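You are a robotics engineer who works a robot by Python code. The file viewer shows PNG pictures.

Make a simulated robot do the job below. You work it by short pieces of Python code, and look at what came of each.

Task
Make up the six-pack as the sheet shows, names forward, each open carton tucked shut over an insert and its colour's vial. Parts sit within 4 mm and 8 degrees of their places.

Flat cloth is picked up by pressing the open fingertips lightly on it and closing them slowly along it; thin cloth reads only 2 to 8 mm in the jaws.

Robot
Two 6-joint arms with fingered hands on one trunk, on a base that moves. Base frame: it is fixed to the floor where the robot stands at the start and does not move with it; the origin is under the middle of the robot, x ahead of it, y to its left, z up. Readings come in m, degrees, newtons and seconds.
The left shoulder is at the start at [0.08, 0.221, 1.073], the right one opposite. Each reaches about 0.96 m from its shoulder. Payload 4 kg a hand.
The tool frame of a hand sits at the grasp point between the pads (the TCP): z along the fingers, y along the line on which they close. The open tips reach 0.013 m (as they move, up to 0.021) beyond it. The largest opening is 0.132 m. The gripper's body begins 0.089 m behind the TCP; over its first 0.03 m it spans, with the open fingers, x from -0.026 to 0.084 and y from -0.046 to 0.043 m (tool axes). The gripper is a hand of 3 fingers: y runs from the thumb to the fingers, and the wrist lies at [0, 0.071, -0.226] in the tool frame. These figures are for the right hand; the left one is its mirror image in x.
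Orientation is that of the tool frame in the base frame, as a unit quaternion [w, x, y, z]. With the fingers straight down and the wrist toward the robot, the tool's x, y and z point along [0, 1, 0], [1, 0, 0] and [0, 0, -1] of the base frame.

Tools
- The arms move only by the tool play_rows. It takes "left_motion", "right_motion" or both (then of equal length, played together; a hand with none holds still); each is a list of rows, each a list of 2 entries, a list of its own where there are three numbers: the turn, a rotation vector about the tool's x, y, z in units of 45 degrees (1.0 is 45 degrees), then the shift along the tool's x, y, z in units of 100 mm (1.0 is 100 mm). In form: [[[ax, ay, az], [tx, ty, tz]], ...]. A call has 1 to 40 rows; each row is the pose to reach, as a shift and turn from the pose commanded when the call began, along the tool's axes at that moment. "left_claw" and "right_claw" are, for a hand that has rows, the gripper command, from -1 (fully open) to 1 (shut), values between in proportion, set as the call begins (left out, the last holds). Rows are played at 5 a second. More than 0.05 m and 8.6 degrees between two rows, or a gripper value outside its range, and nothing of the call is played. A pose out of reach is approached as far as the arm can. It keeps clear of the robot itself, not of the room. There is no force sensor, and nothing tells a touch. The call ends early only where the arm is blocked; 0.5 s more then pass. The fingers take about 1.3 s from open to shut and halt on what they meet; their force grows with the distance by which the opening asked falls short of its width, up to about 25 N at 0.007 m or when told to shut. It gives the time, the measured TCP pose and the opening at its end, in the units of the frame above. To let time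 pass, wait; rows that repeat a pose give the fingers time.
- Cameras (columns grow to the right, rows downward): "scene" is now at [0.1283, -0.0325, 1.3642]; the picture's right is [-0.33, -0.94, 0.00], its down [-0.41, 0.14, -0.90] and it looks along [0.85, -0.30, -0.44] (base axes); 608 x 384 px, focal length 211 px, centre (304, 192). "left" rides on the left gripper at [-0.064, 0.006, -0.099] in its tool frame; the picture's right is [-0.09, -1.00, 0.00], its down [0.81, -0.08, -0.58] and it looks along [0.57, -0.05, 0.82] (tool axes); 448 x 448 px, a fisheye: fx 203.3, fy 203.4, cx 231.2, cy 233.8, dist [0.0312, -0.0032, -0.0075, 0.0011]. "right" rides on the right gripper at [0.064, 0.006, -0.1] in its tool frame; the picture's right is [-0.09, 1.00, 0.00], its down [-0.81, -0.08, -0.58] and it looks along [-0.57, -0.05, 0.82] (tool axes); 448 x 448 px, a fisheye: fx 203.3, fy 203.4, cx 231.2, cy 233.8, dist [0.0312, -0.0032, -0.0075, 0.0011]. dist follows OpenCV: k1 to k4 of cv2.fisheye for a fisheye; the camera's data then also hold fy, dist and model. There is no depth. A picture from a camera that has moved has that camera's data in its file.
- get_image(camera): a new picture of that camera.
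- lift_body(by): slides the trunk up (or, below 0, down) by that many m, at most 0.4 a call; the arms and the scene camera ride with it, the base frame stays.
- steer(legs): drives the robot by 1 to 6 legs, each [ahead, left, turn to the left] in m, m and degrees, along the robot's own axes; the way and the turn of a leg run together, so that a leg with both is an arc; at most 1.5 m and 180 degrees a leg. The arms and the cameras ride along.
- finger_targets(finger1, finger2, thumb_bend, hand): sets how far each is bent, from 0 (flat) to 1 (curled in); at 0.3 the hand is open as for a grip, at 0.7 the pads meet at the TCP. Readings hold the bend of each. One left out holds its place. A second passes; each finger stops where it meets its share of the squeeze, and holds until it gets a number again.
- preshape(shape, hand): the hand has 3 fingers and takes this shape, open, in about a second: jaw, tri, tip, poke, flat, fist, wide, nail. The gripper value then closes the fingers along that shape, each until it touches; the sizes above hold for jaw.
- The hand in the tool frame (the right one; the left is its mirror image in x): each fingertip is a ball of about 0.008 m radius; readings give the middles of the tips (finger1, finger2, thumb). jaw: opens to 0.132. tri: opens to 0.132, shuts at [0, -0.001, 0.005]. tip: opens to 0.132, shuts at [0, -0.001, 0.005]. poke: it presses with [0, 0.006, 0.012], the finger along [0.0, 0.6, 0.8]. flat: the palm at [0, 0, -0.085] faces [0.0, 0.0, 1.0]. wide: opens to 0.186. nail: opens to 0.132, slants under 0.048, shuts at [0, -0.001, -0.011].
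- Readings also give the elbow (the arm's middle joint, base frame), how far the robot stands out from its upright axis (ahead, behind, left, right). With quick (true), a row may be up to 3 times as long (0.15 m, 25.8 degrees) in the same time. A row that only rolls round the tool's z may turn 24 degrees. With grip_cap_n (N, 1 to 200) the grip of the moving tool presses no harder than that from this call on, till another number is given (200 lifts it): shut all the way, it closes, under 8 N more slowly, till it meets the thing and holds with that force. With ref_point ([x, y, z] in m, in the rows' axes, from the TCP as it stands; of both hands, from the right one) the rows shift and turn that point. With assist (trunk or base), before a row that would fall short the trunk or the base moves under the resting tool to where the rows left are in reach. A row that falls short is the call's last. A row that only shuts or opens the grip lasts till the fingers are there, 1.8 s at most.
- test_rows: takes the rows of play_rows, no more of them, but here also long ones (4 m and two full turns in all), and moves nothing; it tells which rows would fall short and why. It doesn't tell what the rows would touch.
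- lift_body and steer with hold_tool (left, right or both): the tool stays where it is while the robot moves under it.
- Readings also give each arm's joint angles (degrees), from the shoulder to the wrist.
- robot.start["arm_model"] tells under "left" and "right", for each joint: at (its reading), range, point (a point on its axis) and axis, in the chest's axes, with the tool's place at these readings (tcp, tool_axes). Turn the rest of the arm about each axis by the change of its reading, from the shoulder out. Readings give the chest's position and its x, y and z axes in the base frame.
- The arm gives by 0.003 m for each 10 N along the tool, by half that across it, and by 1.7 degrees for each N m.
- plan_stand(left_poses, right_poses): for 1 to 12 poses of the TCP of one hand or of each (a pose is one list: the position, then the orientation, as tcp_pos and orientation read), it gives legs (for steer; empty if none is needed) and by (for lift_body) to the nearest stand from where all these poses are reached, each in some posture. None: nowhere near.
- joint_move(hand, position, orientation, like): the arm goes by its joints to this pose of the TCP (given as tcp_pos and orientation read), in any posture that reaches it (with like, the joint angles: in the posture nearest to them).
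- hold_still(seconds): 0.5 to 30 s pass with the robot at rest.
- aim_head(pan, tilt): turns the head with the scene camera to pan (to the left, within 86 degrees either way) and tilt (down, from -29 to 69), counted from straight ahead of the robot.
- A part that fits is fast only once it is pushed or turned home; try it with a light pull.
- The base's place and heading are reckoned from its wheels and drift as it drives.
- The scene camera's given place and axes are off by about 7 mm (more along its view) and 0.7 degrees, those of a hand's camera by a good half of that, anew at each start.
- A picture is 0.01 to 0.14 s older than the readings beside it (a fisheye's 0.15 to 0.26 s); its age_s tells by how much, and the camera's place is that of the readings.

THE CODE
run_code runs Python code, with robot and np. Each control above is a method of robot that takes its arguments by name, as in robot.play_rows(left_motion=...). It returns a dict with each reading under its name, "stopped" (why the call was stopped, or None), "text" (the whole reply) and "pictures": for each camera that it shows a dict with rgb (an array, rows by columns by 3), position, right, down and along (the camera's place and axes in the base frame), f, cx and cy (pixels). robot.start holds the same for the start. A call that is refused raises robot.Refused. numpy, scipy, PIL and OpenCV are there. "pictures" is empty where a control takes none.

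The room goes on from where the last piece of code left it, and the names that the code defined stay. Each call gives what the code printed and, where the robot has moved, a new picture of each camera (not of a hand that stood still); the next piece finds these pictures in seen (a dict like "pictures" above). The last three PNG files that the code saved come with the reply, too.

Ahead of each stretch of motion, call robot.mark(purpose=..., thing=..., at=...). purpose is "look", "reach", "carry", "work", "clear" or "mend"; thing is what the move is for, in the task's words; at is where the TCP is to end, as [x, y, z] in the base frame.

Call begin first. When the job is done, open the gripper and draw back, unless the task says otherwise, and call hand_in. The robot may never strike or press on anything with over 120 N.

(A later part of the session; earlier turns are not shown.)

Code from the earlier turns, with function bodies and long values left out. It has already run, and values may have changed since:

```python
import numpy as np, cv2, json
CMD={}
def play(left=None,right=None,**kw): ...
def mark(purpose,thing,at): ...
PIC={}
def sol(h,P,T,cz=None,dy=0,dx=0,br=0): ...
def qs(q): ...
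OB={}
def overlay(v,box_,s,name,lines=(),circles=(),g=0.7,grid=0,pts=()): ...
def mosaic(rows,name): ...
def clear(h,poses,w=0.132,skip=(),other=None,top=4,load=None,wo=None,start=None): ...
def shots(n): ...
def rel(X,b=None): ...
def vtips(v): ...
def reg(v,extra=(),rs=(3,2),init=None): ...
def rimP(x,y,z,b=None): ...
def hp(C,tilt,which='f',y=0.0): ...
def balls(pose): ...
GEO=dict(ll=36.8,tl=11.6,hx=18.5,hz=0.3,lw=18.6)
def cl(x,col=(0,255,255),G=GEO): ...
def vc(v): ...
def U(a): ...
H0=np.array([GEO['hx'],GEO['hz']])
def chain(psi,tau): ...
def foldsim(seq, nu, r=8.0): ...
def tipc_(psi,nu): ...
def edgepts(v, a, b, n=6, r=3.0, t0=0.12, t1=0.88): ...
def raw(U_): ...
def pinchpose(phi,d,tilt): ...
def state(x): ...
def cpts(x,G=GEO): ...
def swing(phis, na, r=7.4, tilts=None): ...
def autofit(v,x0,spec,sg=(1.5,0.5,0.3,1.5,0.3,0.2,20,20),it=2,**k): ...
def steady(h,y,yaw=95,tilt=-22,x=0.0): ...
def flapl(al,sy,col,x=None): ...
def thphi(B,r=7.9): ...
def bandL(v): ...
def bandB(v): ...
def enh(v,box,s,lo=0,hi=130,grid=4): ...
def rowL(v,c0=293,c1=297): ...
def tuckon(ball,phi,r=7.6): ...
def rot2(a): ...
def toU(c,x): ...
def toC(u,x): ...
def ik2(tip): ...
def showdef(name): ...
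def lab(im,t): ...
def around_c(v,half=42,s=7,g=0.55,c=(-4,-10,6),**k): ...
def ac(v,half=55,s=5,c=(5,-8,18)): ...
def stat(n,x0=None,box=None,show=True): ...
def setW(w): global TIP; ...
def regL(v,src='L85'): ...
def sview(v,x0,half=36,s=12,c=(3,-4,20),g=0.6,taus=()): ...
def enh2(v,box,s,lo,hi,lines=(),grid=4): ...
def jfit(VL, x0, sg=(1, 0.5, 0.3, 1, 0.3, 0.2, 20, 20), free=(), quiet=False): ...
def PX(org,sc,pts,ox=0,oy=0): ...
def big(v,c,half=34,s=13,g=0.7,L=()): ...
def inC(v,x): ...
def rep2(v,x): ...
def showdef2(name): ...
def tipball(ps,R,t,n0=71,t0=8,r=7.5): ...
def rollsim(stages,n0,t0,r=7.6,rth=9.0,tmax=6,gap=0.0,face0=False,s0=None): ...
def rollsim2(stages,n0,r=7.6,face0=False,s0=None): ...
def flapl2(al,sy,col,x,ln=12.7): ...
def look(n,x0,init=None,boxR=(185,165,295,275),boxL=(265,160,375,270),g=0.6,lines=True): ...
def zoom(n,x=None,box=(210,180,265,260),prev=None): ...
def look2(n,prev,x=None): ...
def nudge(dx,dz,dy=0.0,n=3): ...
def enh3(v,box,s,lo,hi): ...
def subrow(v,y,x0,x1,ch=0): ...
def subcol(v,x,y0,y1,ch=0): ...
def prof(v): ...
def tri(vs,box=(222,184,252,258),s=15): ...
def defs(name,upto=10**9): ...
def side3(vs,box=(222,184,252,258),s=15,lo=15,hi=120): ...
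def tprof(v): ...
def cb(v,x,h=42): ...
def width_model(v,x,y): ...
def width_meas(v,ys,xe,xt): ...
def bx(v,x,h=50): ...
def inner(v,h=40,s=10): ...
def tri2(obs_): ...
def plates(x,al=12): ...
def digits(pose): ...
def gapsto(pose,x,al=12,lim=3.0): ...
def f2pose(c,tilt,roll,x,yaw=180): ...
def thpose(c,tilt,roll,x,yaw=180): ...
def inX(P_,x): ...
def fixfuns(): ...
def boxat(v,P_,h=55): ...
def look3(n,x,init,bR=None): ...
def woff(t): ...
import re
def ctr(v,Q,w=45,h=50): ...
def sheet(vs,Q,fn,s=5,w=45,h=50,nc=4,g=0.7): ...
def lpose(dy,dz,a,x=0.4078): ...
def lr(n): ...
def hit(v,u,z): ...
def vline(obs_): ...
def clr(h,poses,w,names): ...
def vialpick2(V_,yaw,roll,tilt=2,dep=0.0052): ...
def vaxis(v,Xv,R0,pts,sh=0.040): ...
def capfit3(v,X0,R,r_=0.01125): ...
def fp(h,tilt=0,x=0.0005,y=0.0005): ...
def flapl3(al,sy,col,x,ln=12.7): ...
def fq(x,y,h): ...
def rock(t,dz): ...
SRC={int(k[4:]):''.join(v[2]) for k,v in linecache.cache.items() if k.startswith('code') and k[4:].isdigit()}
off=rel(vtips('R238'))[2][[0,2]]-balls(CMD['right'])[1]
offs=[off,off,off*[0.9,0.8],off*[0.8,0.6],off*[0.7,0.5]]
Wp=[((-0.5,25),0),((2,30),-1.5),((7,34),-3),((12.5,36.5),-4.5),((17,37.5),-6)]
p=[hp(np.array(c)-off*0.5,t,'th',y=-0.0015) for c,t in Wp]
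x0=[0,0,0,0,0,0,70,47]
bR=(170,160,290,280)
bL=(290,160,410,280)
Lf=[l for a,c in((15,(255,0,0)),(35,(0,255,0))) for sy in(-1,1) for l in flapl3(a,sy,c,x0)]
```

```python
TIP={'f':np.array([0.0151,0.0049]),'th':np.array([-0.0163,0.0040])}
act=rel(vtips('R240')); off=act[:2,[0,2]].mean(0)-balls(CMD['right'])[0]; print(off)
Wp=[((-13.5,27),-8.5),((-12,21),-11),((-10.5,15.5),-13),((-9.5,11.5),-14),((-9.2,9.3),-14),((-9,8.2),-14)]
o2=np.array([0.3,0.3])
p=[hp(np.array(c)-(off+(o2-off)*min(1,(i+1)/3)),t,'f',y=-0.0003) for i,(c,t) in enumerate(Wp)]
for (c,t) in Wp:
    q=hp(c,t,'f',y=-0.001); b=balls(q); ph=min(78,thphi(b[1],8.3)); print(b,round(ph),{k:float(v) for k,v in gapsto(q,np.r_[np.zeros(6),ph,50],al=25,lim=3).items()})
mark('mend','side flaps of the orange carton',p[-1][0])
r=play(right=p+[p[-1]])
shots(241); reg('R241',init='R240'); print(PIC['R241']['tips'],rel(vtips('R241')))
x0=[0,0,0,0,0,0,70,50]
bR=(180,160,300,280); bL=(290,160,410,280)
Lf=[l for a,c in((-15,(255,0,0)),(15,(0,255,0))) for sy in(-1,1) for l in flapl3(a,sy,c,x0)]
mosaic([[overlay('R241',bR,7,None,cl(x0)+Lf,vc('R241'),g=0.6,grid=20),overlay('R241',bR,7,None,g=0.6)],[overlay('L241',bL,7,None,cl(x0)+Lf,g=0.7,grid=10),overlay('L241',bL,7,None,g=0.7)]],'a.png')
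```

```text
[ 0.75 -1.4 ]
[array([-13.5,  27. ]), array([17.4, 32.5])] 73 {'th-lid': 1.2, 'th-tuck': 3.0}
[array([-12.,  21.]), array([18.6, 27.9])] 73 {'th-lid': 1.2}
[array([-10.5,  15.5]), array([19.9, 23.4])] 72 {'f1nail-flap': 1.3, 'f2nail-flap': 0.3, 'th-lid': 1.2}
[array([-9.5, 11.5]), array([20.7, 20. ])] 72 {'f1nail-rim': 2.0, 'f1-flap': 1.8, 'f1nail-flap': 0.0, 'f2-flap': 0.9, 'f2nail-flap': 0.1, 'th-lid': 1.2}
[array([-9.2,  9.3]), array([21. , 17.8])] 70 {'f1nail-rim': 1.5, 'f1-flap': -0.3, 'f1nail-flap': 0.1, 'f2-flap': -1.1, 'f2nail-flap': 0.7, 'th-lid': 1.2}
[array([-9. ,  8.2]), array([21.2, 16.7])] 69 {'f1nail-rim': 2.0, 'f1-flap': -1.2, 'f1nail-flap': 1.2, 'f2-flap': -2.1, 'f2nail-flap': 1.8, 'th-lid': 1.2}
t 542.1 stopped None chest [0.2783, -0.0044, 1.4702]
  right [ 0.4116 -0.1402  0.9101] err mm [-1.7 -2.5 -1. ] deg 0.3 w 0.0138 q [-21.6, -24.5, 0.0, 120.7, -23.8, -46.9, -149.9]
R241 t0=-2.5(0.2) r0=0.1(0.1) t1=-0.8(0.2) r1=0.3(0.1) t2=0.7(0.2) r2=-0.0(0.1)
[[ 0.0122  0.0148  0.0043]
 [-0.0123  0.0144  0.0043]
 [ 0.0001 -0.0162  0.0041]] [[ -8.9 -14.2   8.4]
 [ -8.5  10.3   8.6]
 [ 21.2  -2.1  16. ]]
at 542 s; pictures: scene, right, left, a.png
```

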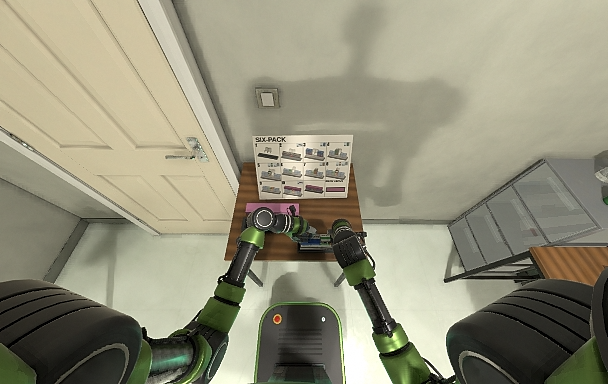

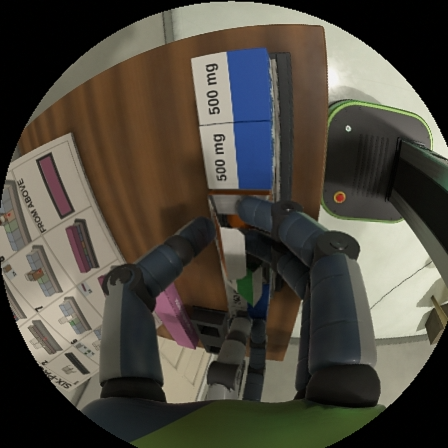

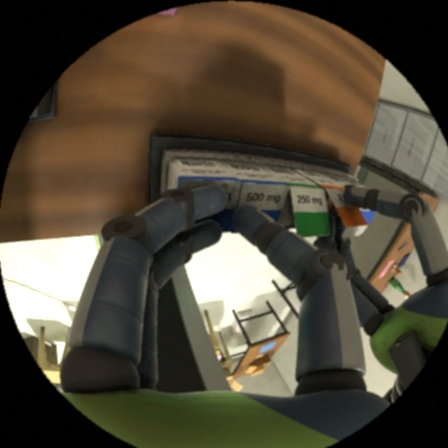

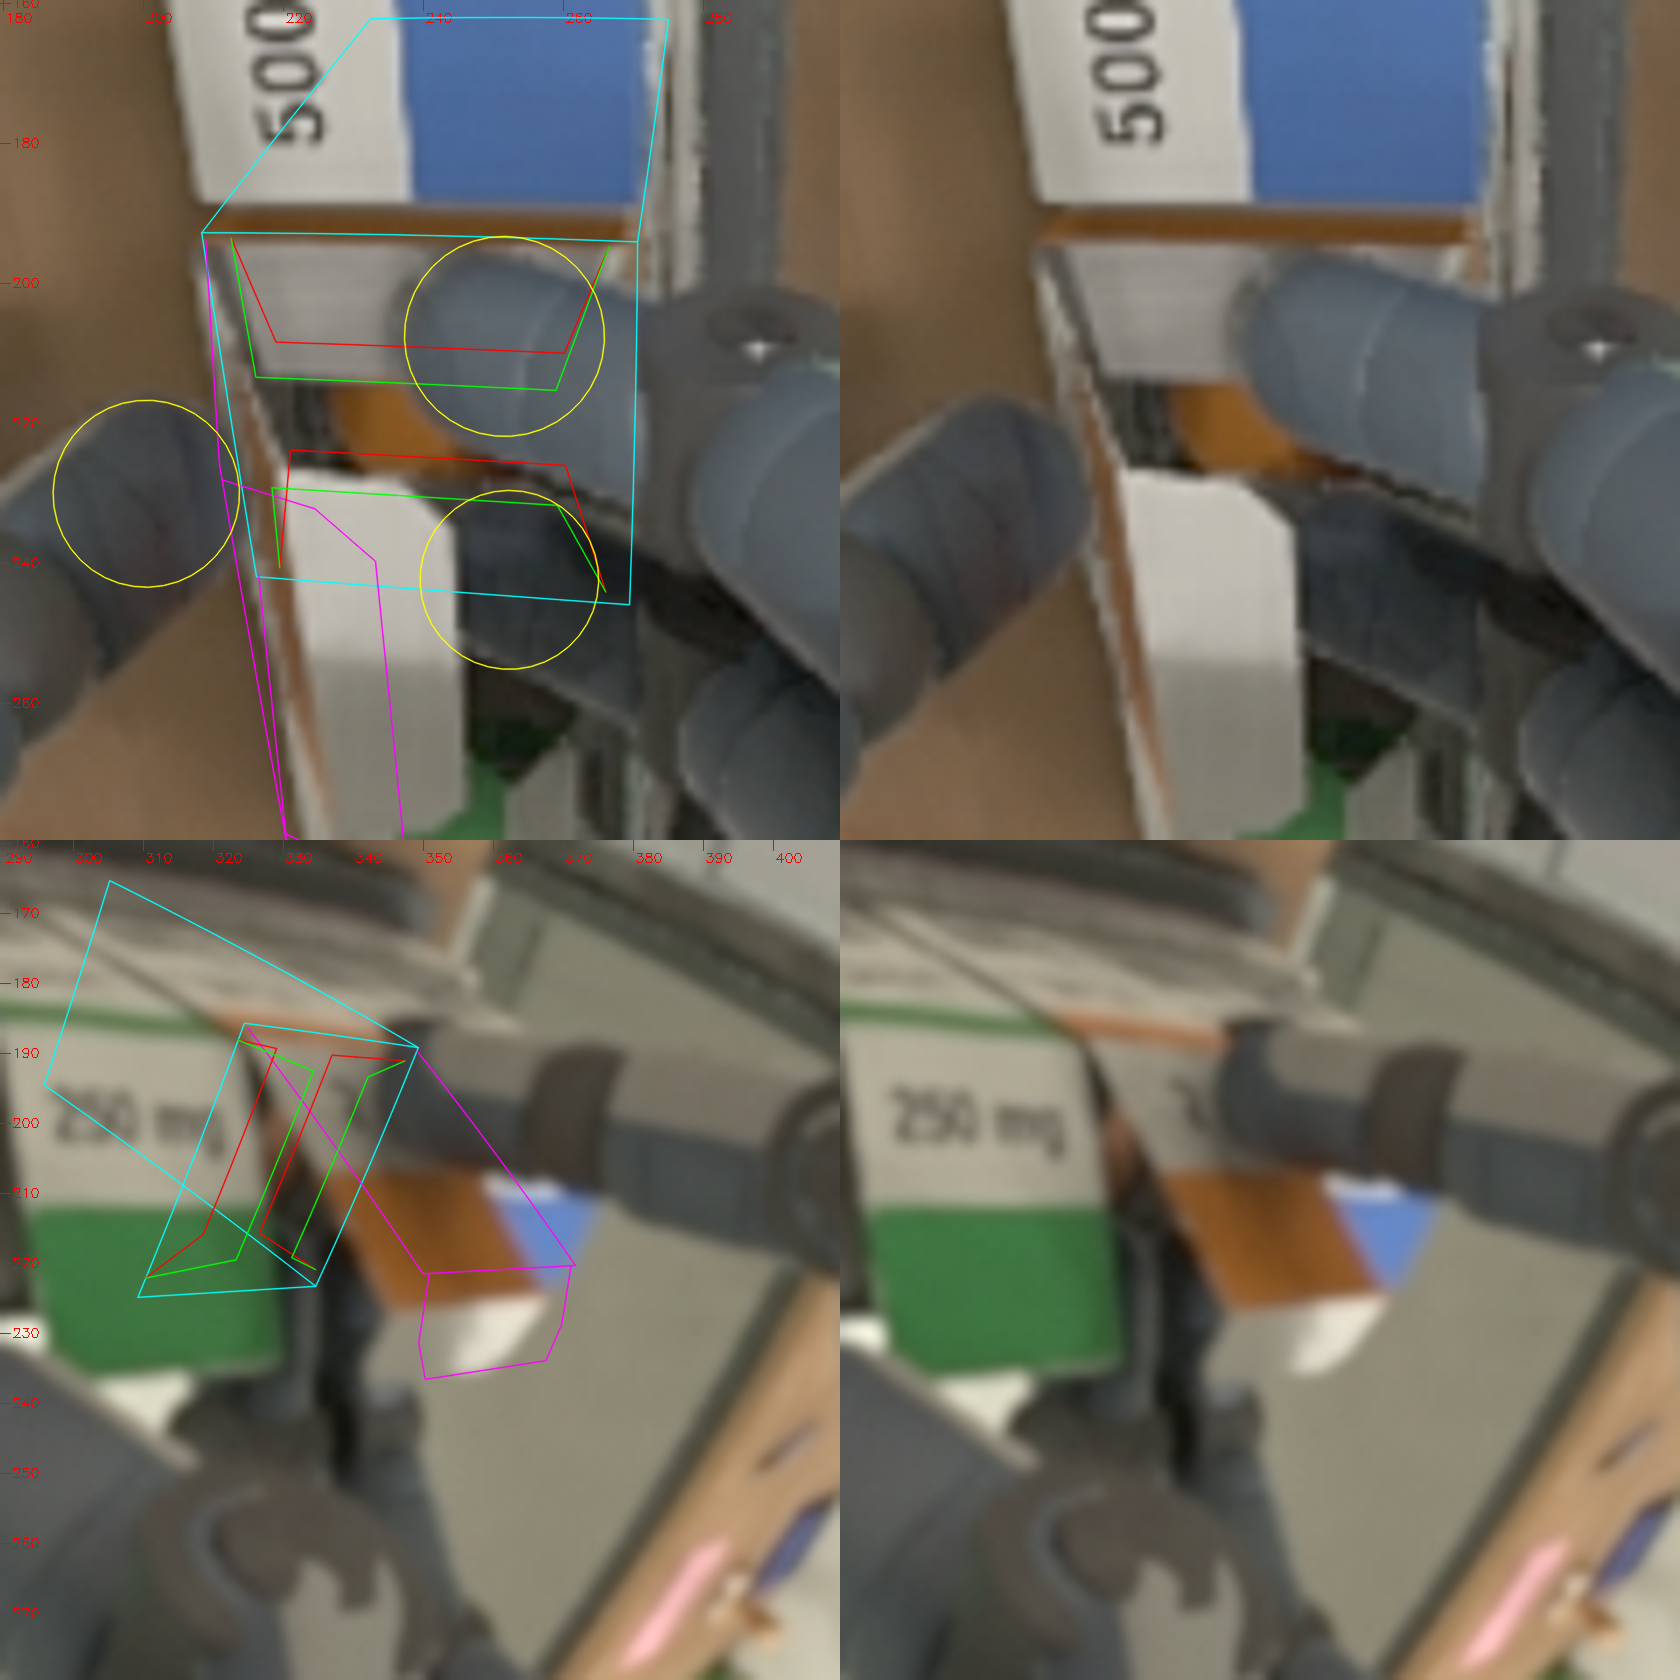

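```python
TIP={'f':np.array([0.0146,0.0043]),'th':np.array([-0.0162,0.0041])}
act=rel(vtips('R241')); off=act[:2,[0,2]].mean(0)-balls(CMD['right'])[0]; print(off)
Wp=[((-8.8,6.8),-14),((-9,5.5),-14),((-10.8,6.0),-12.7),((-12.3,6.8),-12),((-13.6,7.4),-11.8)]
p=[hp(np.array(c)-off,t,'f',y=0.0008) for c,t in Wp]
for (c,t) in Wp:
    q=hp(c,t,'f',y=-0.001); b=balls(q); ph=min(78,thphi(b[1],9.3)); print(b,round(ph),{k:float(v) for k,v in gapsto(q,np.r_[np.zeros(6),ph,50],al=0,lim=6).items() if 'tuck' in k})
mark('work','lid of the orange carton',p[-1][0])
r=play(right=p+[p[-1]])
shots(242); reg('R242',init='R241'); print(PIC['R242']['tips'],rel(vtips('R242')))
x0=[0,0,0,0,0,0,43,50]
bR=(180,160,300,280); bL=(290,160,410,280)
Lf=[l for a,c in((-15,(255,0,0)),(15,(0,255,0))) for sy in(-1,) for l in flapl3(a,sy,c,x0)]
mosaic([[overlay('R242',bR,7,None,cl(x0)+Lf,vc('R242'),g=0.6,grid=20),overlay('R242',bR,7,None,g=0.6)],[overlay('L242',bL,7,None,cl(x0),g=0.7,grid=10),overlay('L242',bL,7,None,g=0.7)]],'a.png')
```

```text
[ 0.3 -0.1]
[array([-8.8,  6.8]), array([21. , 14.4])] 60 {}
[array([-9. ,  5.5]), array([20.8, 13.1])] 55 {}
[array([-10.8,   6. ]), array([19.2, 13. ])] 46 {'f1-tuck': 5.7, 'f2-tuck': 5.6}
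[array([-12.3,   6.8]), array([17.8, 13.4])] 42 {'f1-tuck': 2.2, 'f2-tuck': 2.1}
[array([-13.6,   7.4]), array([16.5, 13.9])] 39 {'f1-tuck': 0.3, 'f2-tuck': 0.1}
t 544.0 stopped None chest [0.2787, -0.0048, 1.4702]
  right [ 0.4081 -0.1373  0.9111] err mm [-0.6 -0.7  1.6] deg 0.2 w 0.0133 q [-21.9, -23.8, 0.0, 121.1, -22.8, -49.7, -150.8]
R242 t0=-2.7(0.2) r0=0.2(0.1) t1=-1.1(0.2) r1=0.4(0.1) t2=0.5(0.2) r2=0.0(0.1)
[[ 0.0122  0.0148  0.0043]
 [-0.0128  0.0158  0.0056]
 [ 0.0001 -0.0162  0.0041]] [[-12.  -13.1   9.1]
 [-12.6  11.9   7.6]
 [ 18.4  -1.1  15.6]]
at 544 s; pictures: scene, a.png
```

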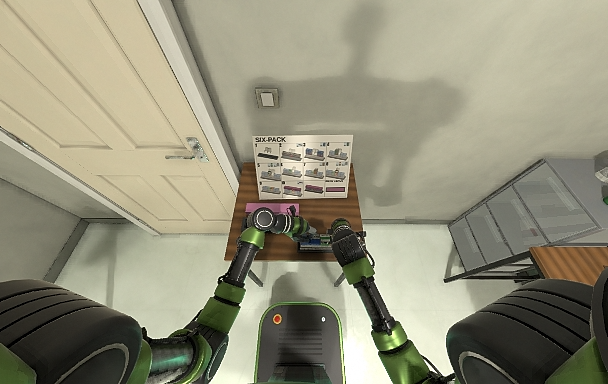

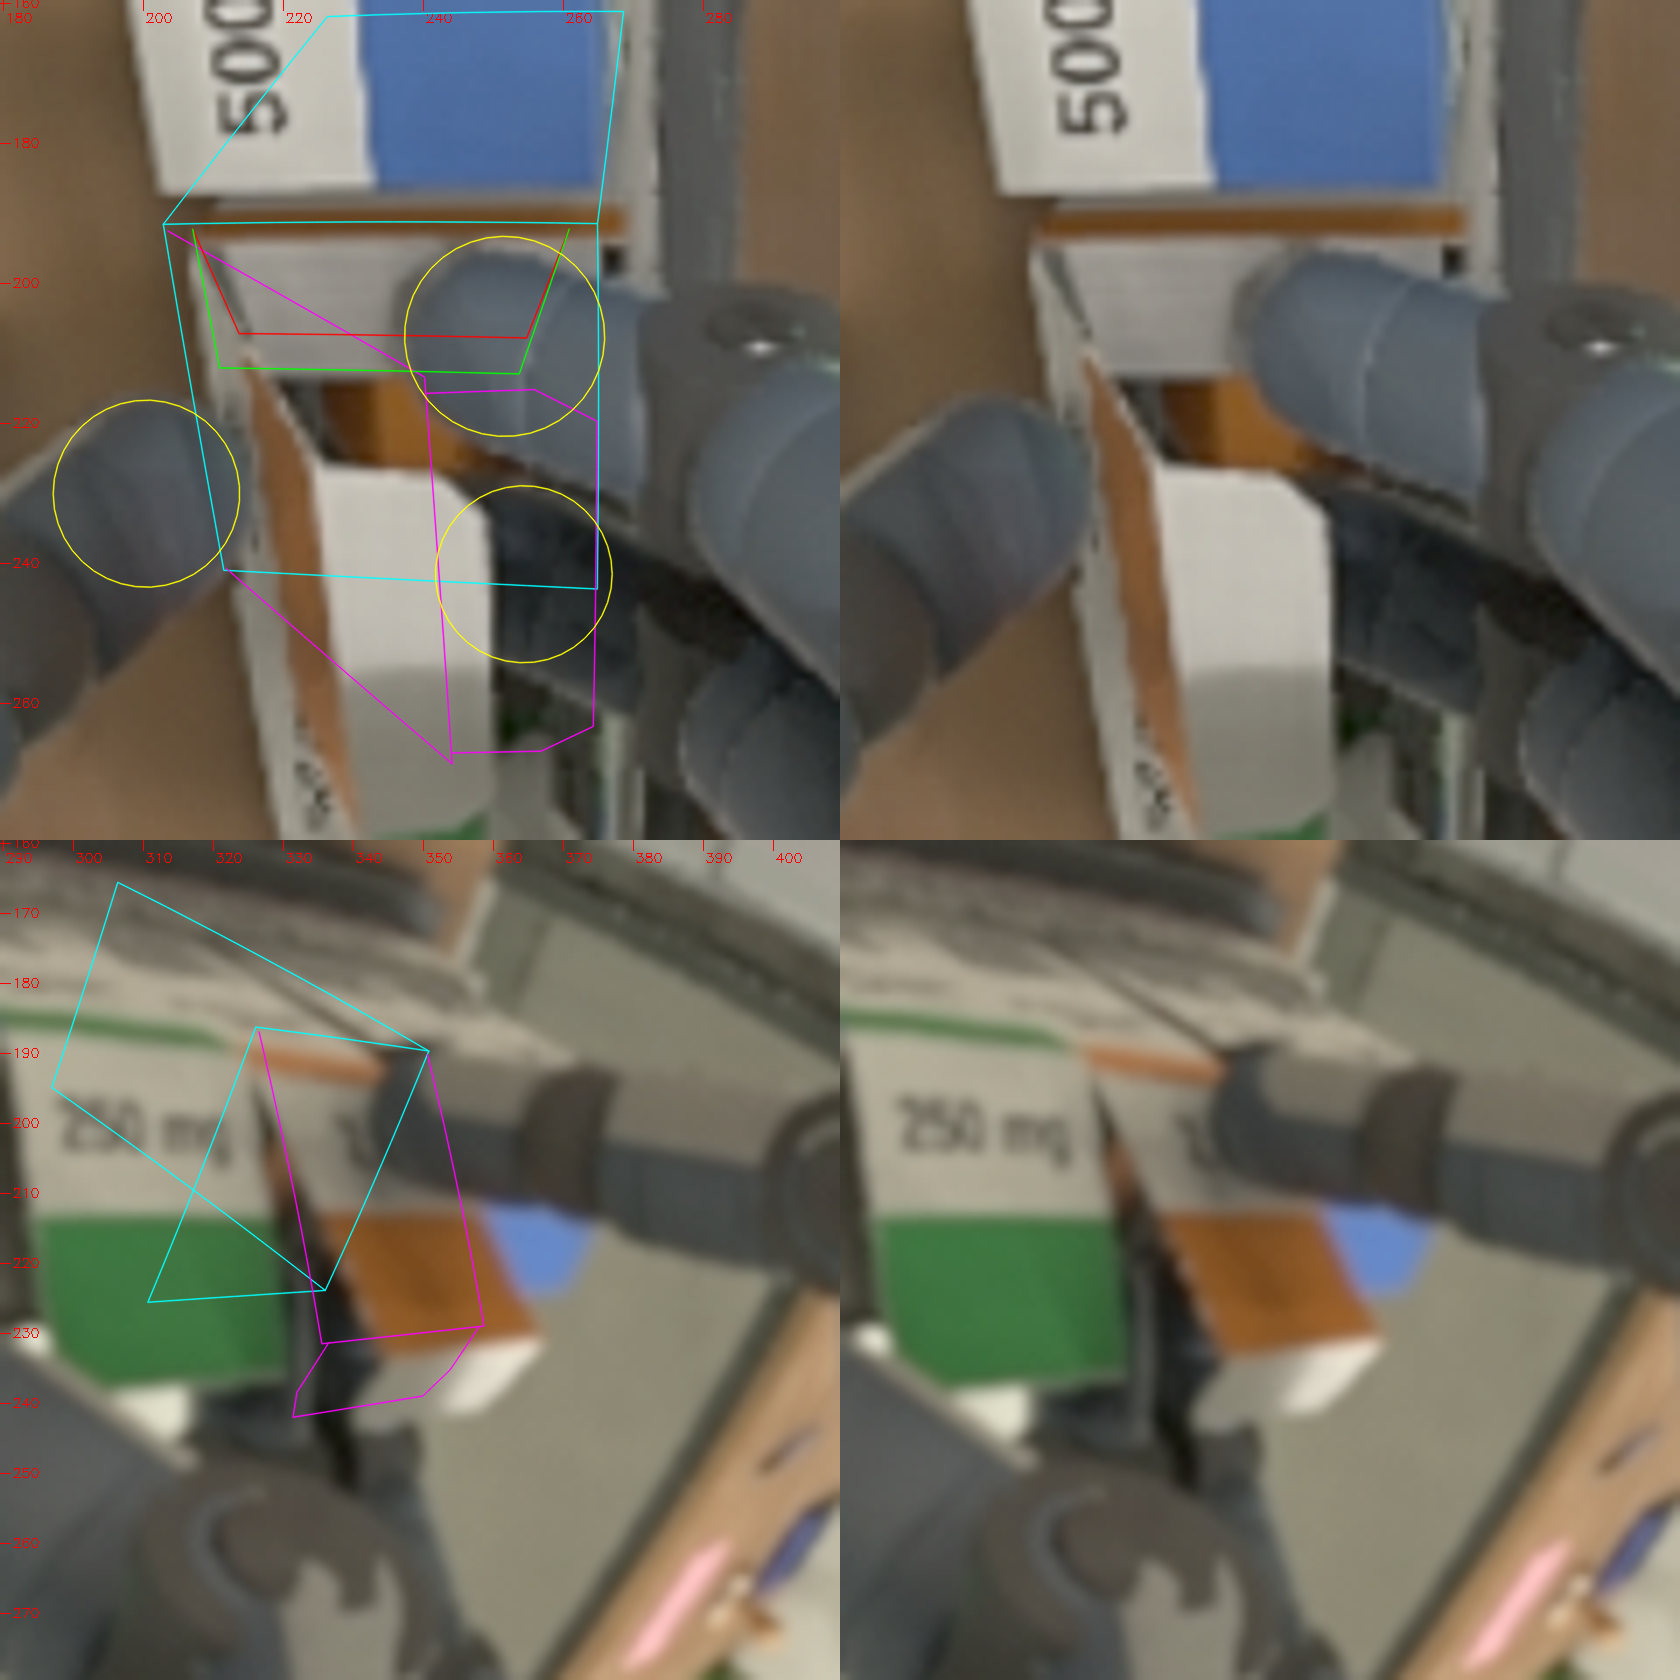

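```python
o=(180,160); ol=(290,160)
VL={'R242':{'BRT-FRT':PX(o,7,[(1060,238),(1200,236),(1440,238)],840),'eL-eR':PX(o,7,[(1160,480),(1175,640),(1194,810)],840),'tL-tR':PX(o,7,[(1329,540),(1332,660),(1330,800)],840),'nR-mR':PX(o,7,[(1180,467),(1265,475)],840),'hR-eR':PX(o,7,[(1060,295),(1110,375),(1150,445)],840),'hR-hL':PX(o,7,[(1033,280),(1050,370),(1078,600)],840),'FRT-FLT':PX(o,7,[(1466,225),(1467,270)],840)},
    'L242':{'eL-eR':PX(ol,7,[(1240,1352),(1300,1346),(1370,1338)],840,840),'hL-eL':PX(ol,7,[(1105,1105),(1160,1215),(1222,1340)],840,840),'hR-eR':PX(ol,7,[(1322,1215),(1375,1322)],840,840)}}
reg('L242',init='L233')
x242=jfit(VL,[-3,0,0,-2,0,0,57,50],sg=(3,1,1,1,1,1,20,30)); rep2('R242',x242)
Lf=[l for a,c in((0,(255,0,0)),(20,(0,255,0))) for sy in(-1,1) for l in flapl3(a,sy,c,x242)]
bR=(190,175,280,285)
mosaic([[overlay('R242',bR,9,None,cl(x242)+Lf,g=0.6,grid=20),overlay('L242',(305,170,395,280),9,None,cl(x242),g=0.7)]],'a.png')
```

```text
L242 t0=-0.3(0.3) r0=0.4(0.1) t1=0.3(0.3) r1=-0.1(0.1) t2=-0.0(0.3) r2=-0.3(0.1)
dx=-2.3(0.2) dy=1.5(0.3) dz=0.3(0.4) pitch=-2.2(0.9) yaw=-0.1(0.4) roll=0.6(0.5) phi=62.2(0.9) tau=48.4(2.7) {'R242:tL-tR': [0.1, -0.2, -1.1], 'R242:hR-hL': [0.5, 0.1, 1.4], 'L242:eL-eR': [0.9, 1.0, 1.0], 'L242:hL-eL': [1.8, 1.7, 1.0], 'L242:hR-eR': [1.4, 1.1]}
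balls [[-9.3, -14.6, 9.4], [-10.1, 10.4, 7.6], [21.2, -2.3, 14.5]] E [ 1.3 32.8] tip [-10.1  35.7] psi 51.0 tipdist [np.float64(26.3), np.float64(28.1)] along/normal [[4.7, -25.3], [5.1, -27.2]] thumb n 9.0
at 544 s; pictures: a.png
```

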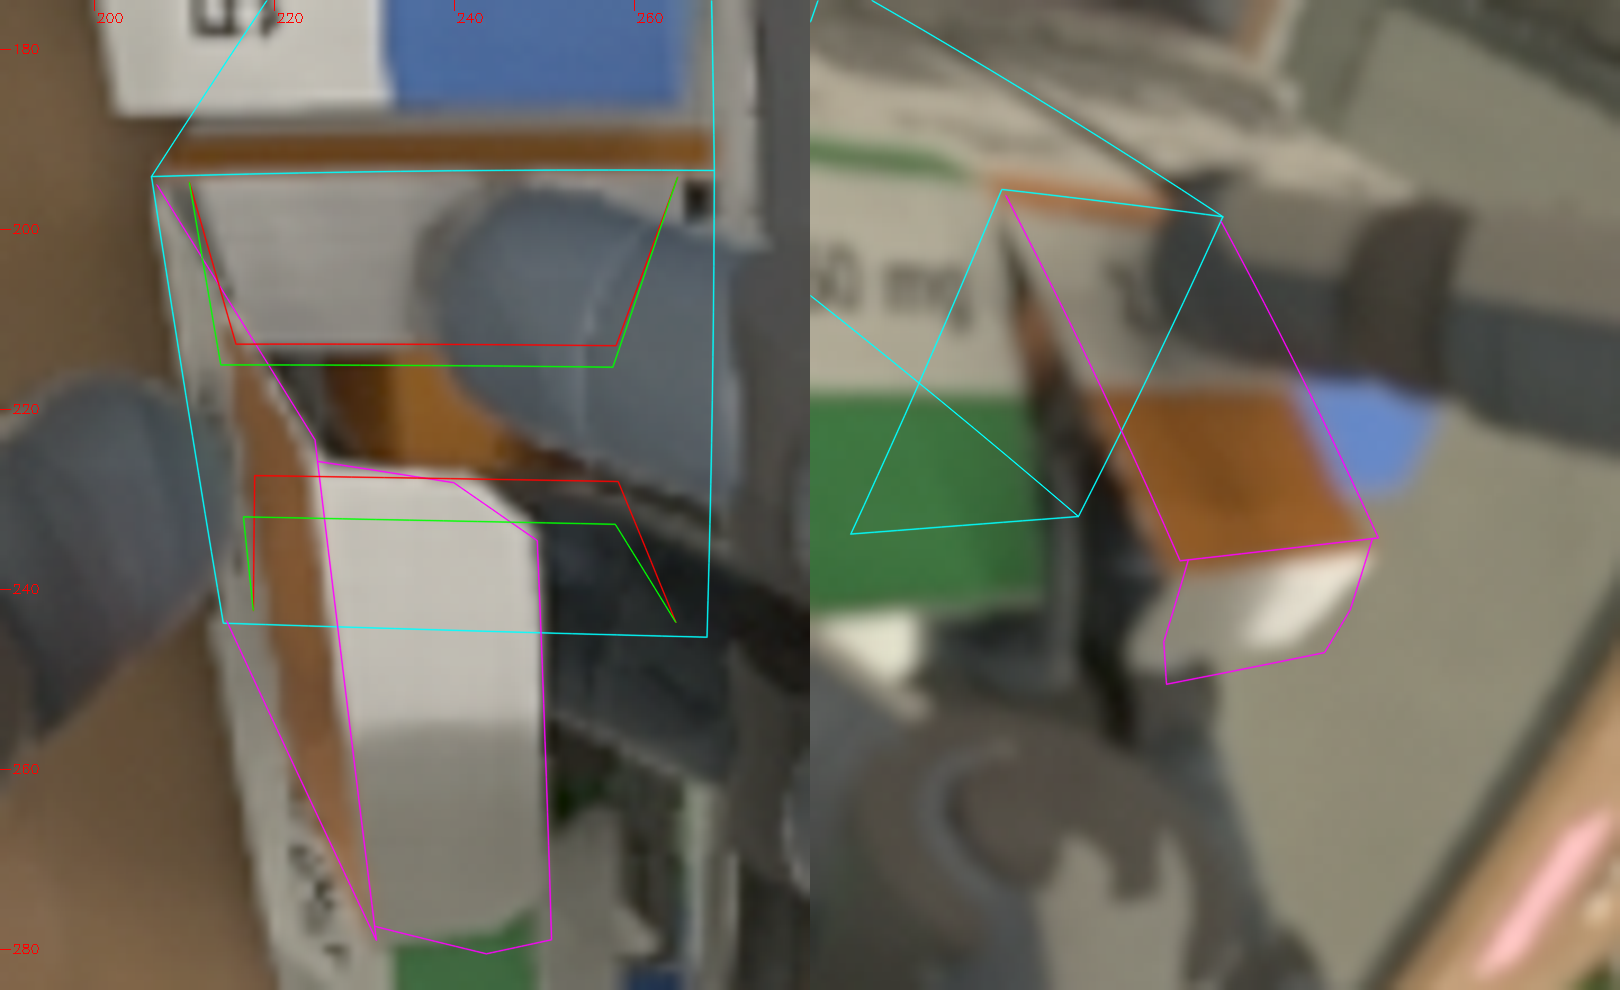

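```python
TIP={'f':np.array([0.0153,0.0049]),'th':np.array([-0.0162,0.0041])}
print(balls(CMD['right']))
off=np.array([1.3,0.1])
Wp=[((-13.6,8.9),-11.5),((-15.5,8.9),-11),((-17.3,8.8),-10.5)]
p=[hp(np.array(c)-off,t,'f',y=0.0004) for c,t in Wp]
print([balls(hp(c,t)) for c,t in Wp])
r=play(right=p+[p[-1]])
shots(243); reg('R243',init='R242'); reg('L243',init='L242'); print(PIC['R243']['tips'],rel(vtips('R243')))
x0=[-4.5,1,0,-3,0,0,48,52]
bR=(180,160,300,280); bL=(290,160,410,280)
Lf=[l for a,c in((0,(255,0,0)),(20,(0,255,0))) for sy in(-1,) for l in flapl3(a,sy,c,x0)]
mosaic([[overlay('R243',bR,7,None,cl(x0)+Lf,vc('R243'),g=0.6,grid=20),overlay('R243',bR,7,None,g=0.6)],[overlay('L243',bL,7,None,cl(x0),g=0.7,grid=10),overlay('L243',bL,7,None,g=0.7)]],'a.png')
```

```text
[array([-14.5,   6.8]), array([16.2, 14. ])]
[[array([-13.6,   8.9]), array([17.1, 16. ])], [array([-15.5,   8.9]), array([15.3, 15.7])], [array([-17.3,   8.8]), array([13.5, 15.3])]]
t 545.5 stopped None chest [0.2785, -0.0048, 1.4702]
  right [ 0.4046 -0.1378  0.9128] err mm [-0.2 -0.8  1.7] deg 0.2 w 0.014 q [-21.8, -23.7, 0.0, 121.5, -21.7, -51.3, -151.9]
R243 t0=-2.9(0.2) r0=0.3(0.1) t1=-0.3(0.2) r1=0.3(0.1) t2=0.2(0.2) r2=0.1(0.1)
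L243 t0=-0.6(0.3) r0=0.2(0.1) t1=-0.6(0.3) r1=-0.2(0.1) t2=-0.7(0.3) r2=-0.3(0.1)
[[ 0.0116  0.0155  0.006 ]
 [-0.0125  0.0158  0.0064]
 [-0.0001 -0.0163  0.0044]] [[-16.3 -12.9   8.1]
 [-16.5  11.2   7.5]
 [ 14.7  -1.1  15.3]]
at 546 s; pictures: scene, right, a.png
```

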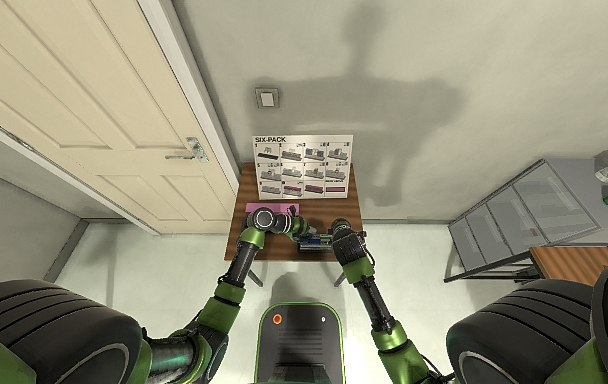

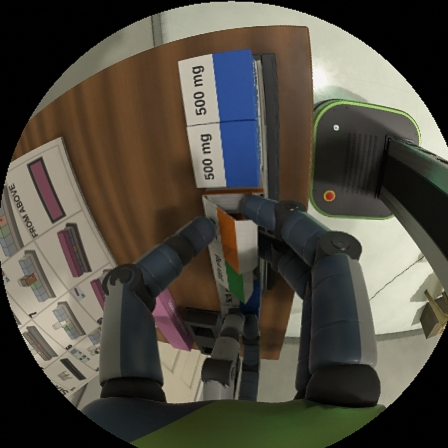

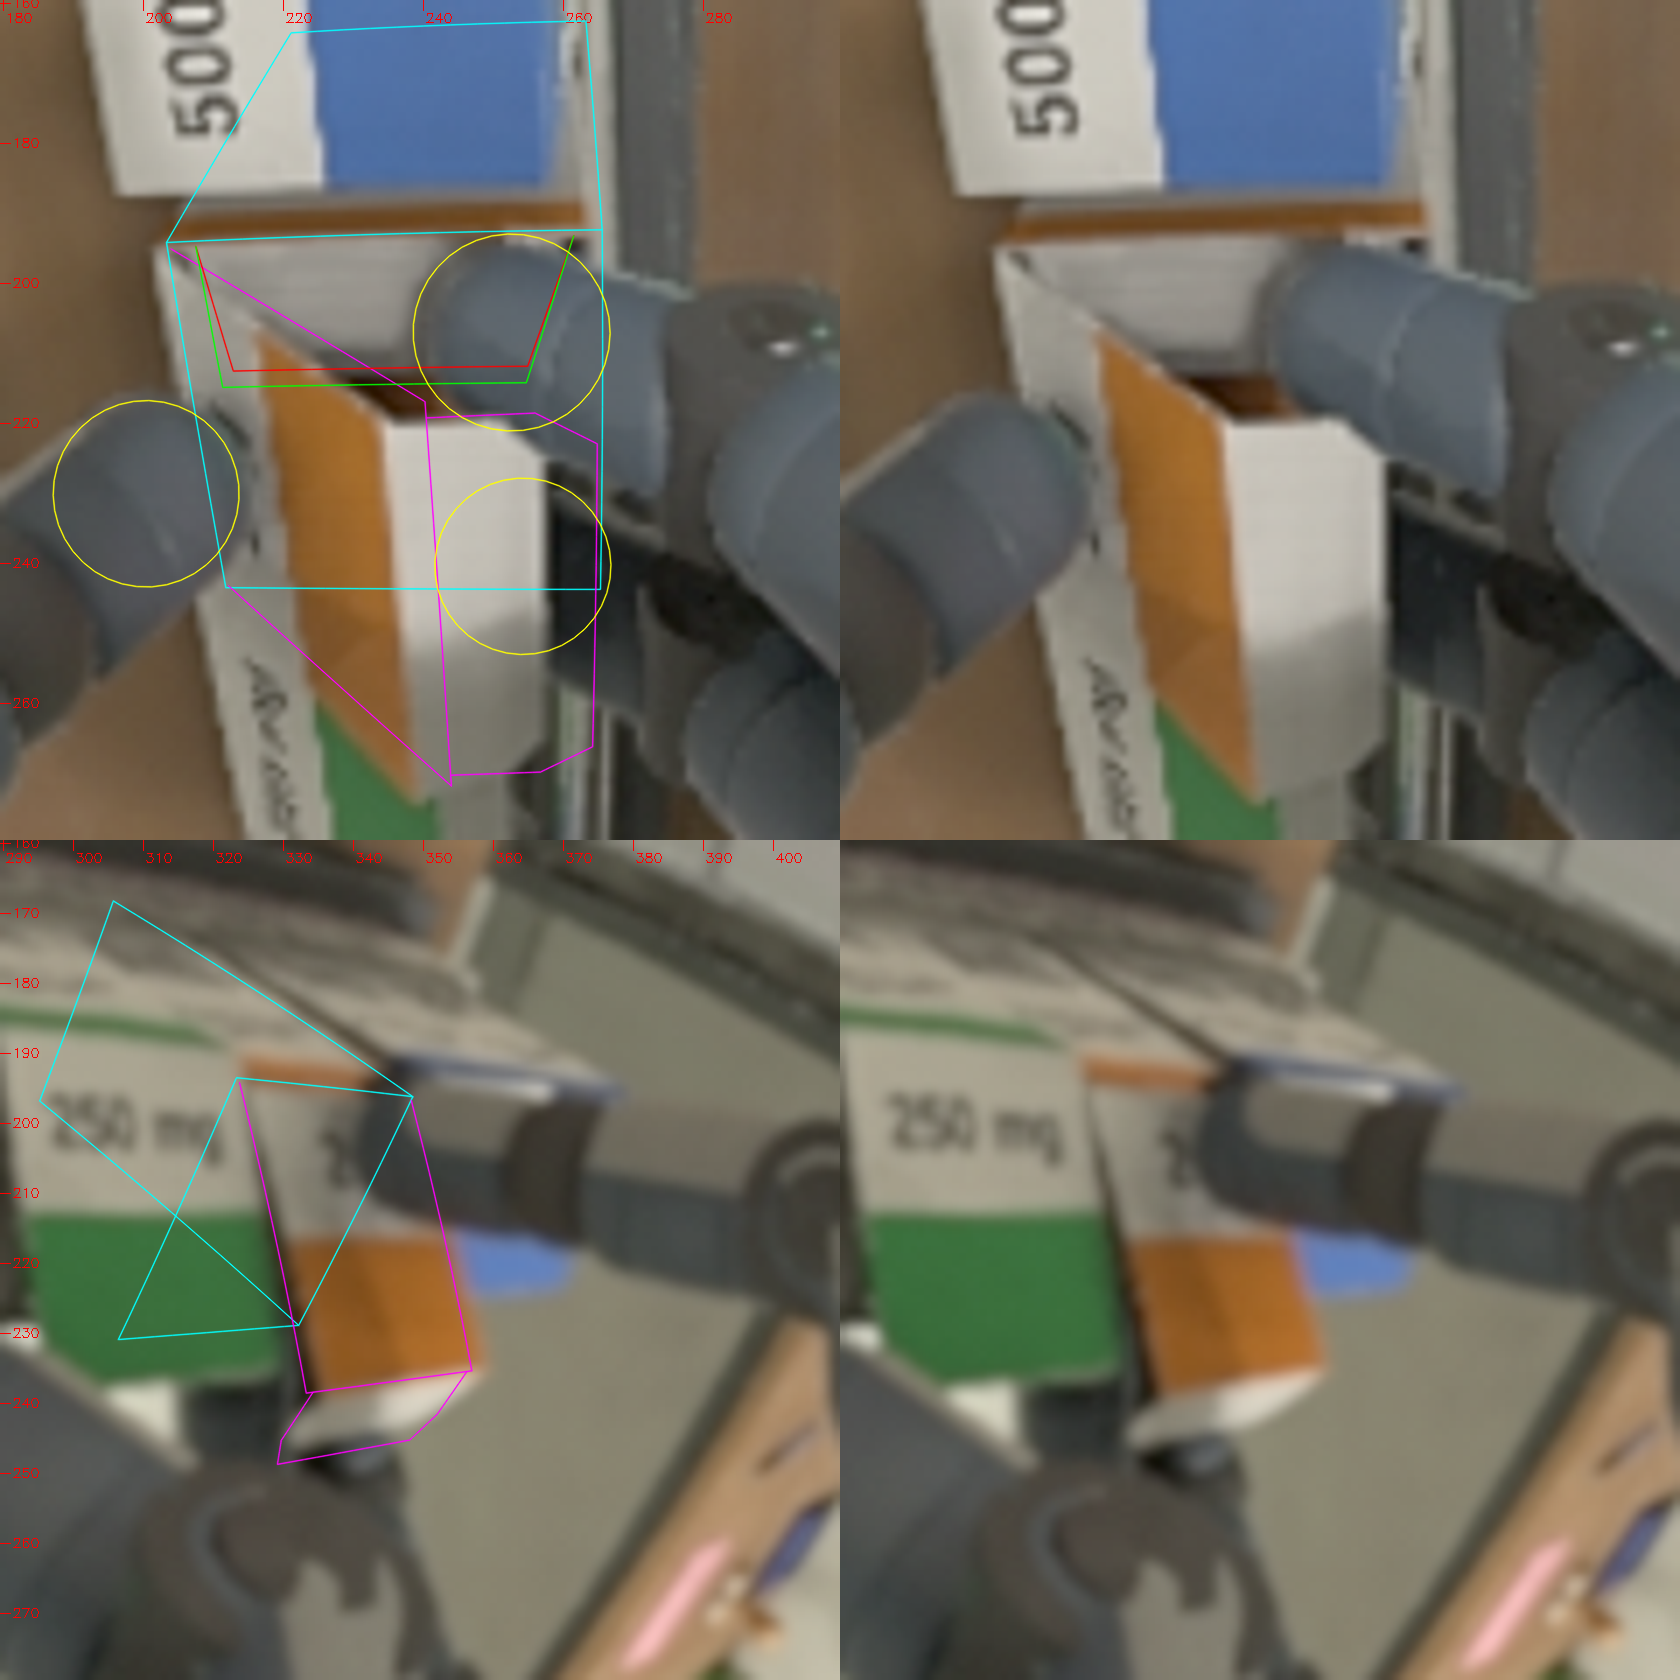

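```python
o=(180,160); ol=(290,160)
VL={'R243':{'BRT-FRT':PX(o,7,[(1030,241),(1200,233),(1400,229)],840),'eL-eR':PX(o,7,[(1224,440),(1238,610),(1256,780)],840),'tL-tR':PX(o,7,[(1386,480),(1387,600),(1384,720)],840),'nR-mR':PX(o,7,[(1245,423),(1325,420)],840),'hR-eR':PX(o,7,[(1030,270),(1110,325),(1205,400)],840),'hR-hL':PX(o,7,[(998,280),(1018,380),(1055,590)],840),'hL-eL':PX(o,7,[(1170,712),(1240,790)],840),'nL-mL':PX(o,7,[(1275,793),(1330,782)],840)},
    'L243':{'eL-eR':PX(ol,7,[(1175,1393),(1240,1381),(1310,1369)],840,840),'hL-eL':PX(ol,7,[(1092,1105),(1125,1240),(1155,1375)],840,840),'hR-eR':PX(ol,7,[(1296,1245),(1322,1350)],840,840),'tL-tR':PX(ol,7,[(1150,1447),(1200,1437),(1250,1428)],840,840)}}
x243=jfit(VL,[-3,1,0,-2.5,0,0,52,55],sg=(3,1,1,1,1,1,20,30)); rep2('R243',x243)
Lf=[l for a,c in((0,(255,0,0)),(20,(0,255,0))) for sy in(-1,) for l in flapl3(a,sy,c,x243)]
bR=(190,175,280,285)
mosaic([[overlay('R243',bR,9,None,cl(x243)+Lf,g=0.6,grid=20),overlay('L243',(305,170,395,280),9,None,cl(x243),g=0.7)]],'a.png')
print(balls(CMD['right']))
```

```text
dx=-3.5(0.2) dy=1.1(0.2) dz=0.3(0.4) pitch=-3.4(0.9) yaw=-0.0(0.3) roll=0.6(0.4) phi=52.2(0.9) tau=62.4(2.2) {'R243:tL-tR': [-1.1, -1.1, -1.6], 'L243:eL-eR': [1.3, 0.9, 0.6], 'L243:hL-eL': [0.3, 1.2, 1.9], 'L243:hR-eR': [0.7, 1.0]}
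balls [[-12.3, -13.9, 8.7], [-12.6, 10.2, 7.9], [19.0, -2.0, 13.9]] E [-4.1 29.4] tip [-15.7  27.3] psi 38.3 tipdist [np.float64(18.9), np.float64(19.6)] along/normal [[11.8, -18.9], [12.2, -19.6]] thumb n 8.7
[array([-18.6,   8.7]), array([12.2, 15.2])]
at 546 s; pictures: a.png
```

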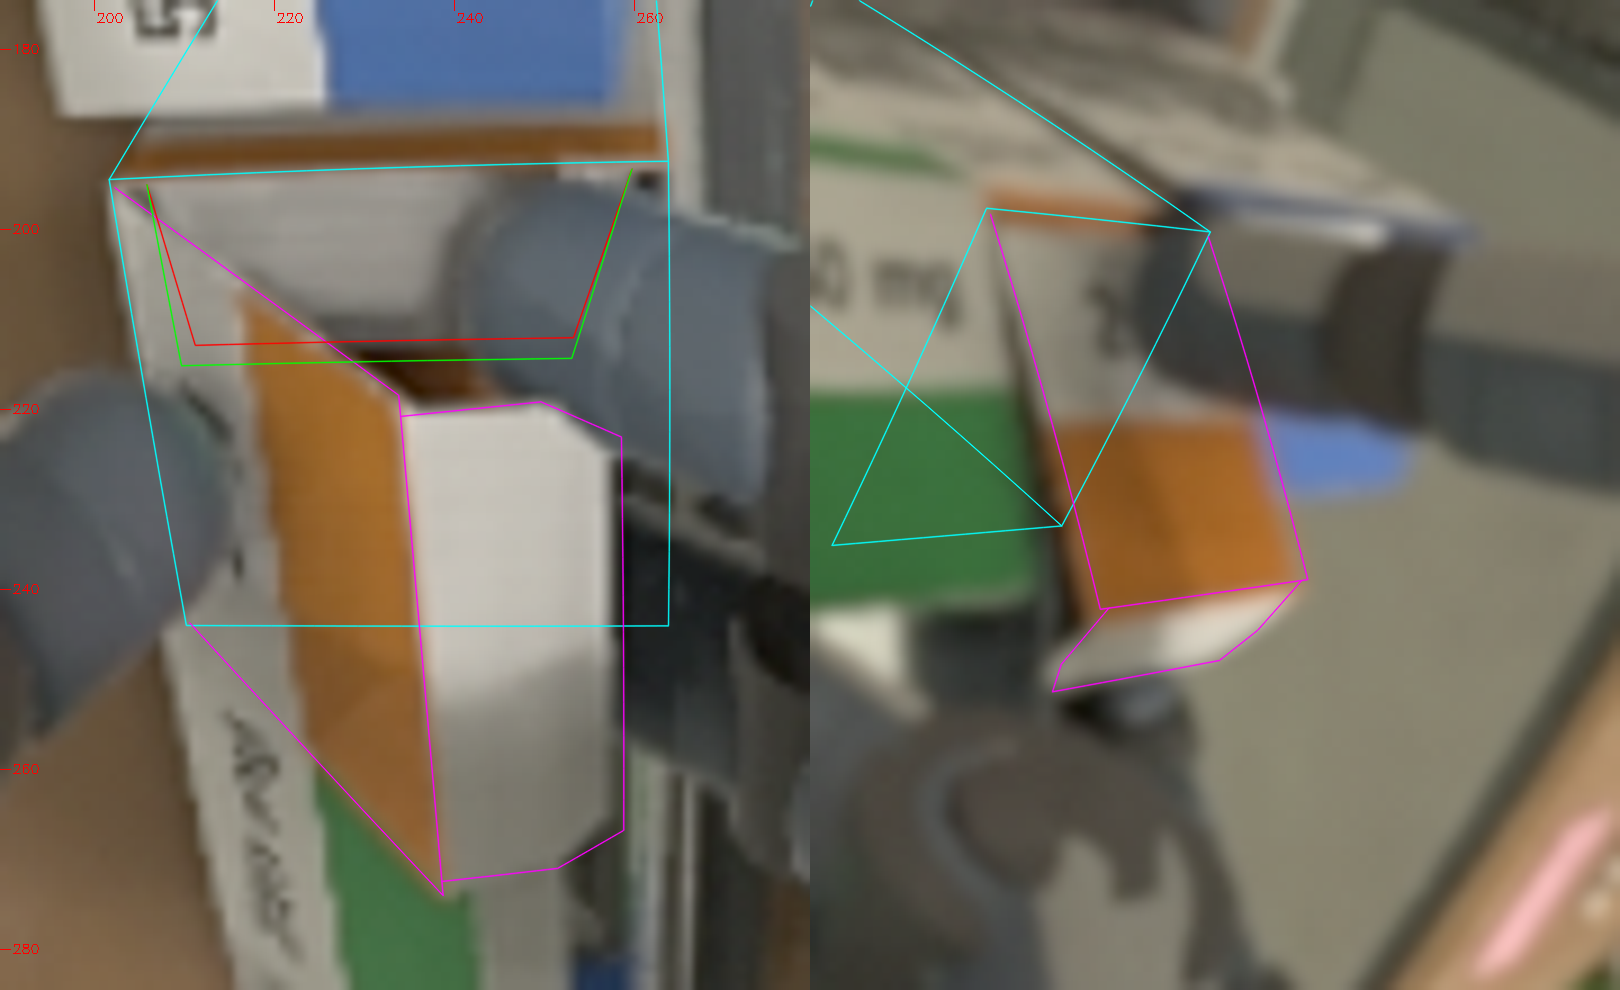

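```python
TIP={'f':np.array([0.0156,0.0055]),'th':np.array([-0.0162,0.0042])}
def toCf(c,lean):
    a=np.radians(lean/67*57.3); v=np.array(c)+[lean,0]; return np.array([v[0]*np.cos(a)+v[1]*np.sin(a),-v[0]*np.sin(a)+v[1]*np.cos(a)])
def chk(c,t,lean,tau=60,rth=8.7):
    f,th=balls(hp(c,t)); fc,tc=toCf(f,lean),toCf(th,lean); ph=thphi(tc,rth); E=H0+GEO['ll']*U(ph); tip=E+GEO['tl']*U(ph-tau)
    a=np.radians(45-t-lean/67*57.3); ax=np.array([fc+s*np.array([-np.sin(a),np.cos(a)]) for s in np.linspace(0,24,25)])
    d=np.linalg.norm(ax-tip,axis=1).min()-7.3; rim=np.linalg.norm(ax-[-18.9,0],axis=1).min()-7.3
    return ph,d,rim,fc,(tc-H0)@U(ph)
EX=[((-18,8.8),-12),((-20.5,9),-16.5),((-23.5,9.2),-21.5),((-27,9.5),-25),((-30.5,10.3),-25.5),((-33,11.5),-22),((-34,12.6),-16),((-34,13.3),-11),((-33.6,13.3),-8)]
for c,t in EX:
    print(c,t,' | '.join('L%d phi %.0f gap %.1f rim %.1f fx %.0f r %.0f'%(L_,*chk(c,t,L_)[:3],chk(c,t,L_)[3][0],chk(c,t,L_)[4]) for L_ in(0,2,4)))
print(rel(vtips('R243'))[:2].mean(0)[[0,2]]-balls(CMD['right'])[0])
p=[hp(c,t,'f',y=0.0) for c,t in EX]
clear('right',p,w=0.0145,skip=[k for k in OB if k.startswith(('s4','of','glid'))],top=5)
```

```text
(-18, 8.8) -12 L0 phi 41 gap 1.1 rim 1.5 fx -18 r 15 | L2 phi 46 gap 3.4 rim 2.5 fx -16 r 14 | L4 phi 53 gap 6.4 rim 3.8 fx -13 r 13
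(-20.5, 9) -16.5 L0 phi 40 gap 2.5 rim 1.8 fx -20 r 19 | L2 phi 45 gap 4.2 rim 2.3 fx -18 r 18 | L4 phi 50 gap 6.5 rim 3.1 fx -16 r 16
(-23.5, 9.2) -21.5 L0 phi 39 gap 3.1 rim 3.0 fx -24 r 24 | L2 phi 43 gap 4.5 rim 2.8 fx -21 r 22 | L4 phi 48 gap 6.2 rim 3.0 fx -19 r 21
(-27, 9.5) -25 L0 phi 37 gap 2.5 rim 5.2 fx -27 r 28 | L2 phi 40 gap 3.4 rim 4.5 fx -25 r 26 | L4 phi 44 gap 4.7 rim 4.1 fx -22 r 25
(-30.5, 10.3) -25.5 L0 phi 34 gap 2.6 rim 8.2 fx -30 r 31 | L2 phi 38 gap 2.3 rim 7.2 fx -28 r 30 | L4 phi 41 gap 2.8 rim 6.4 fx -26 r 28
(-33, 11.5) -22 L0 phi 32 gap 2.9 rim 10.9 fx -33 r 32 | L2 phi 35 gap 1.8 rim 9.8 fx -31 r 30 | L4 phi 38 gap 1.3 rim 8.9 fx -28 r 28
(-34, 12.6) -16 L0 phi 29 gap 2.9 rim 12.4 fx -34 r 30 | L2 phi 32 gap 1.1 rim 11.3 fx -32 r 28 | L4 phi 35 gap -0.3 rim 10.4 fx -29 r 27
(-34, 13.3) -11 L0 phi 26 gap 2.9 rim 12.8 fx -34 r 28 | L2 phi 29 gap 0.8 rim 11.8 fx -32 r 26 | L4 phi 32 gap -1.3 rim 10.9 fx -29 r 24
(-33.6, 13.3) -8 L0 phi 24 gap 3.0 rim 12.5 fx -34 r 27 | L2 phi 26 gap 0.8 rim 11.5 fx -31 r 25 | L4 phi 29 gap -1.5 rim 10.7 fx -29 r 23
[ 2.4 -0.3]
right rows 9 step 0.004 6.0 margin 19 dq 11 | s3c 5mm r0 f; s5 6mm r0 f; s2 40mm r0 f; s6 42mm r0 f; tray2 45mm r0 f
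at 546 s; pictures: none, as the robot has not moved
```

```python
EX=[((-18,8.9),-12),((-20.5,9.2),-16.5),((-23.5,9.4),-21.5),((-27,9.6),-25),((-30.5,10.2),-25),((-33.5,11.2),-21.5),((-35,12.4),-16),((-35,13.3),-11),((-34.6,13.5),-8)]
off=np.array([1.8,-0.1])
p=[hp(np.array(c)-off,t,'f',y=y/1000) for (c,t),y in zip(EX,np.linspace(0.2,-0.8,len(EX)))]
mark('work','lid of the orange carton',p[-1][0])
r=play(right=p+[p[-1]])
shots(244); reg('R244',init='R243'); reg('L244',init='L243'); print(PIC['R244']['tips'],rel(vtips('R244')))
x0=[-1,0.5,0,-1,0,0,26,60]
bR=(170,160,290,280); bL=(290,160,410,280)
mosaic([[overlay('R244',bR,7,None,cl(x0),vc('R244'),g=0.6,grid=20),overlay('R244',bR,7,None,g=0.6)],[overlay('L244',bL,7,None,cl(x0),g=0.7,grid=10),overlay('L244',bL,7,None,g=0.7)]],'a.png')
```

```text
t 548.2 stopped None chest [0.2772, -0.0036, 1.4711]
  right [ 0.3844 -0.1403  0.9163] err mm [-3.  -2.1  0.3] deg 0.2 w 0.014 q [-22.2, -25.2, 0.0, 123.8, -20.2, -54.5, -152.5]
R244 t0=-2.7(0.2) r0=0.1(0.1) t1=0.2(0.2) r1=0.2(0.1) t2=-0.1(0.2) r2=0.1(0.1)
L244 t0=-1.6(0.2) r0=0.0(0.1) t1=-1.1(0.3) r1=0.0(0.1) t2=-0.8(0.3) r2=-0.3(0.1)
[[ 0.0116  0.0155  0.006 ]
 [-0.0117  0.0148  0.0068]
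 [-0.0001 -0.0163  0.0044]] [[-35.3 -14.4  13.2]
 [-34.4   8.9  12.5]
 [ -4.   -2.8  19.2]]
at 548 s; pictures: scene, right, a.png
```

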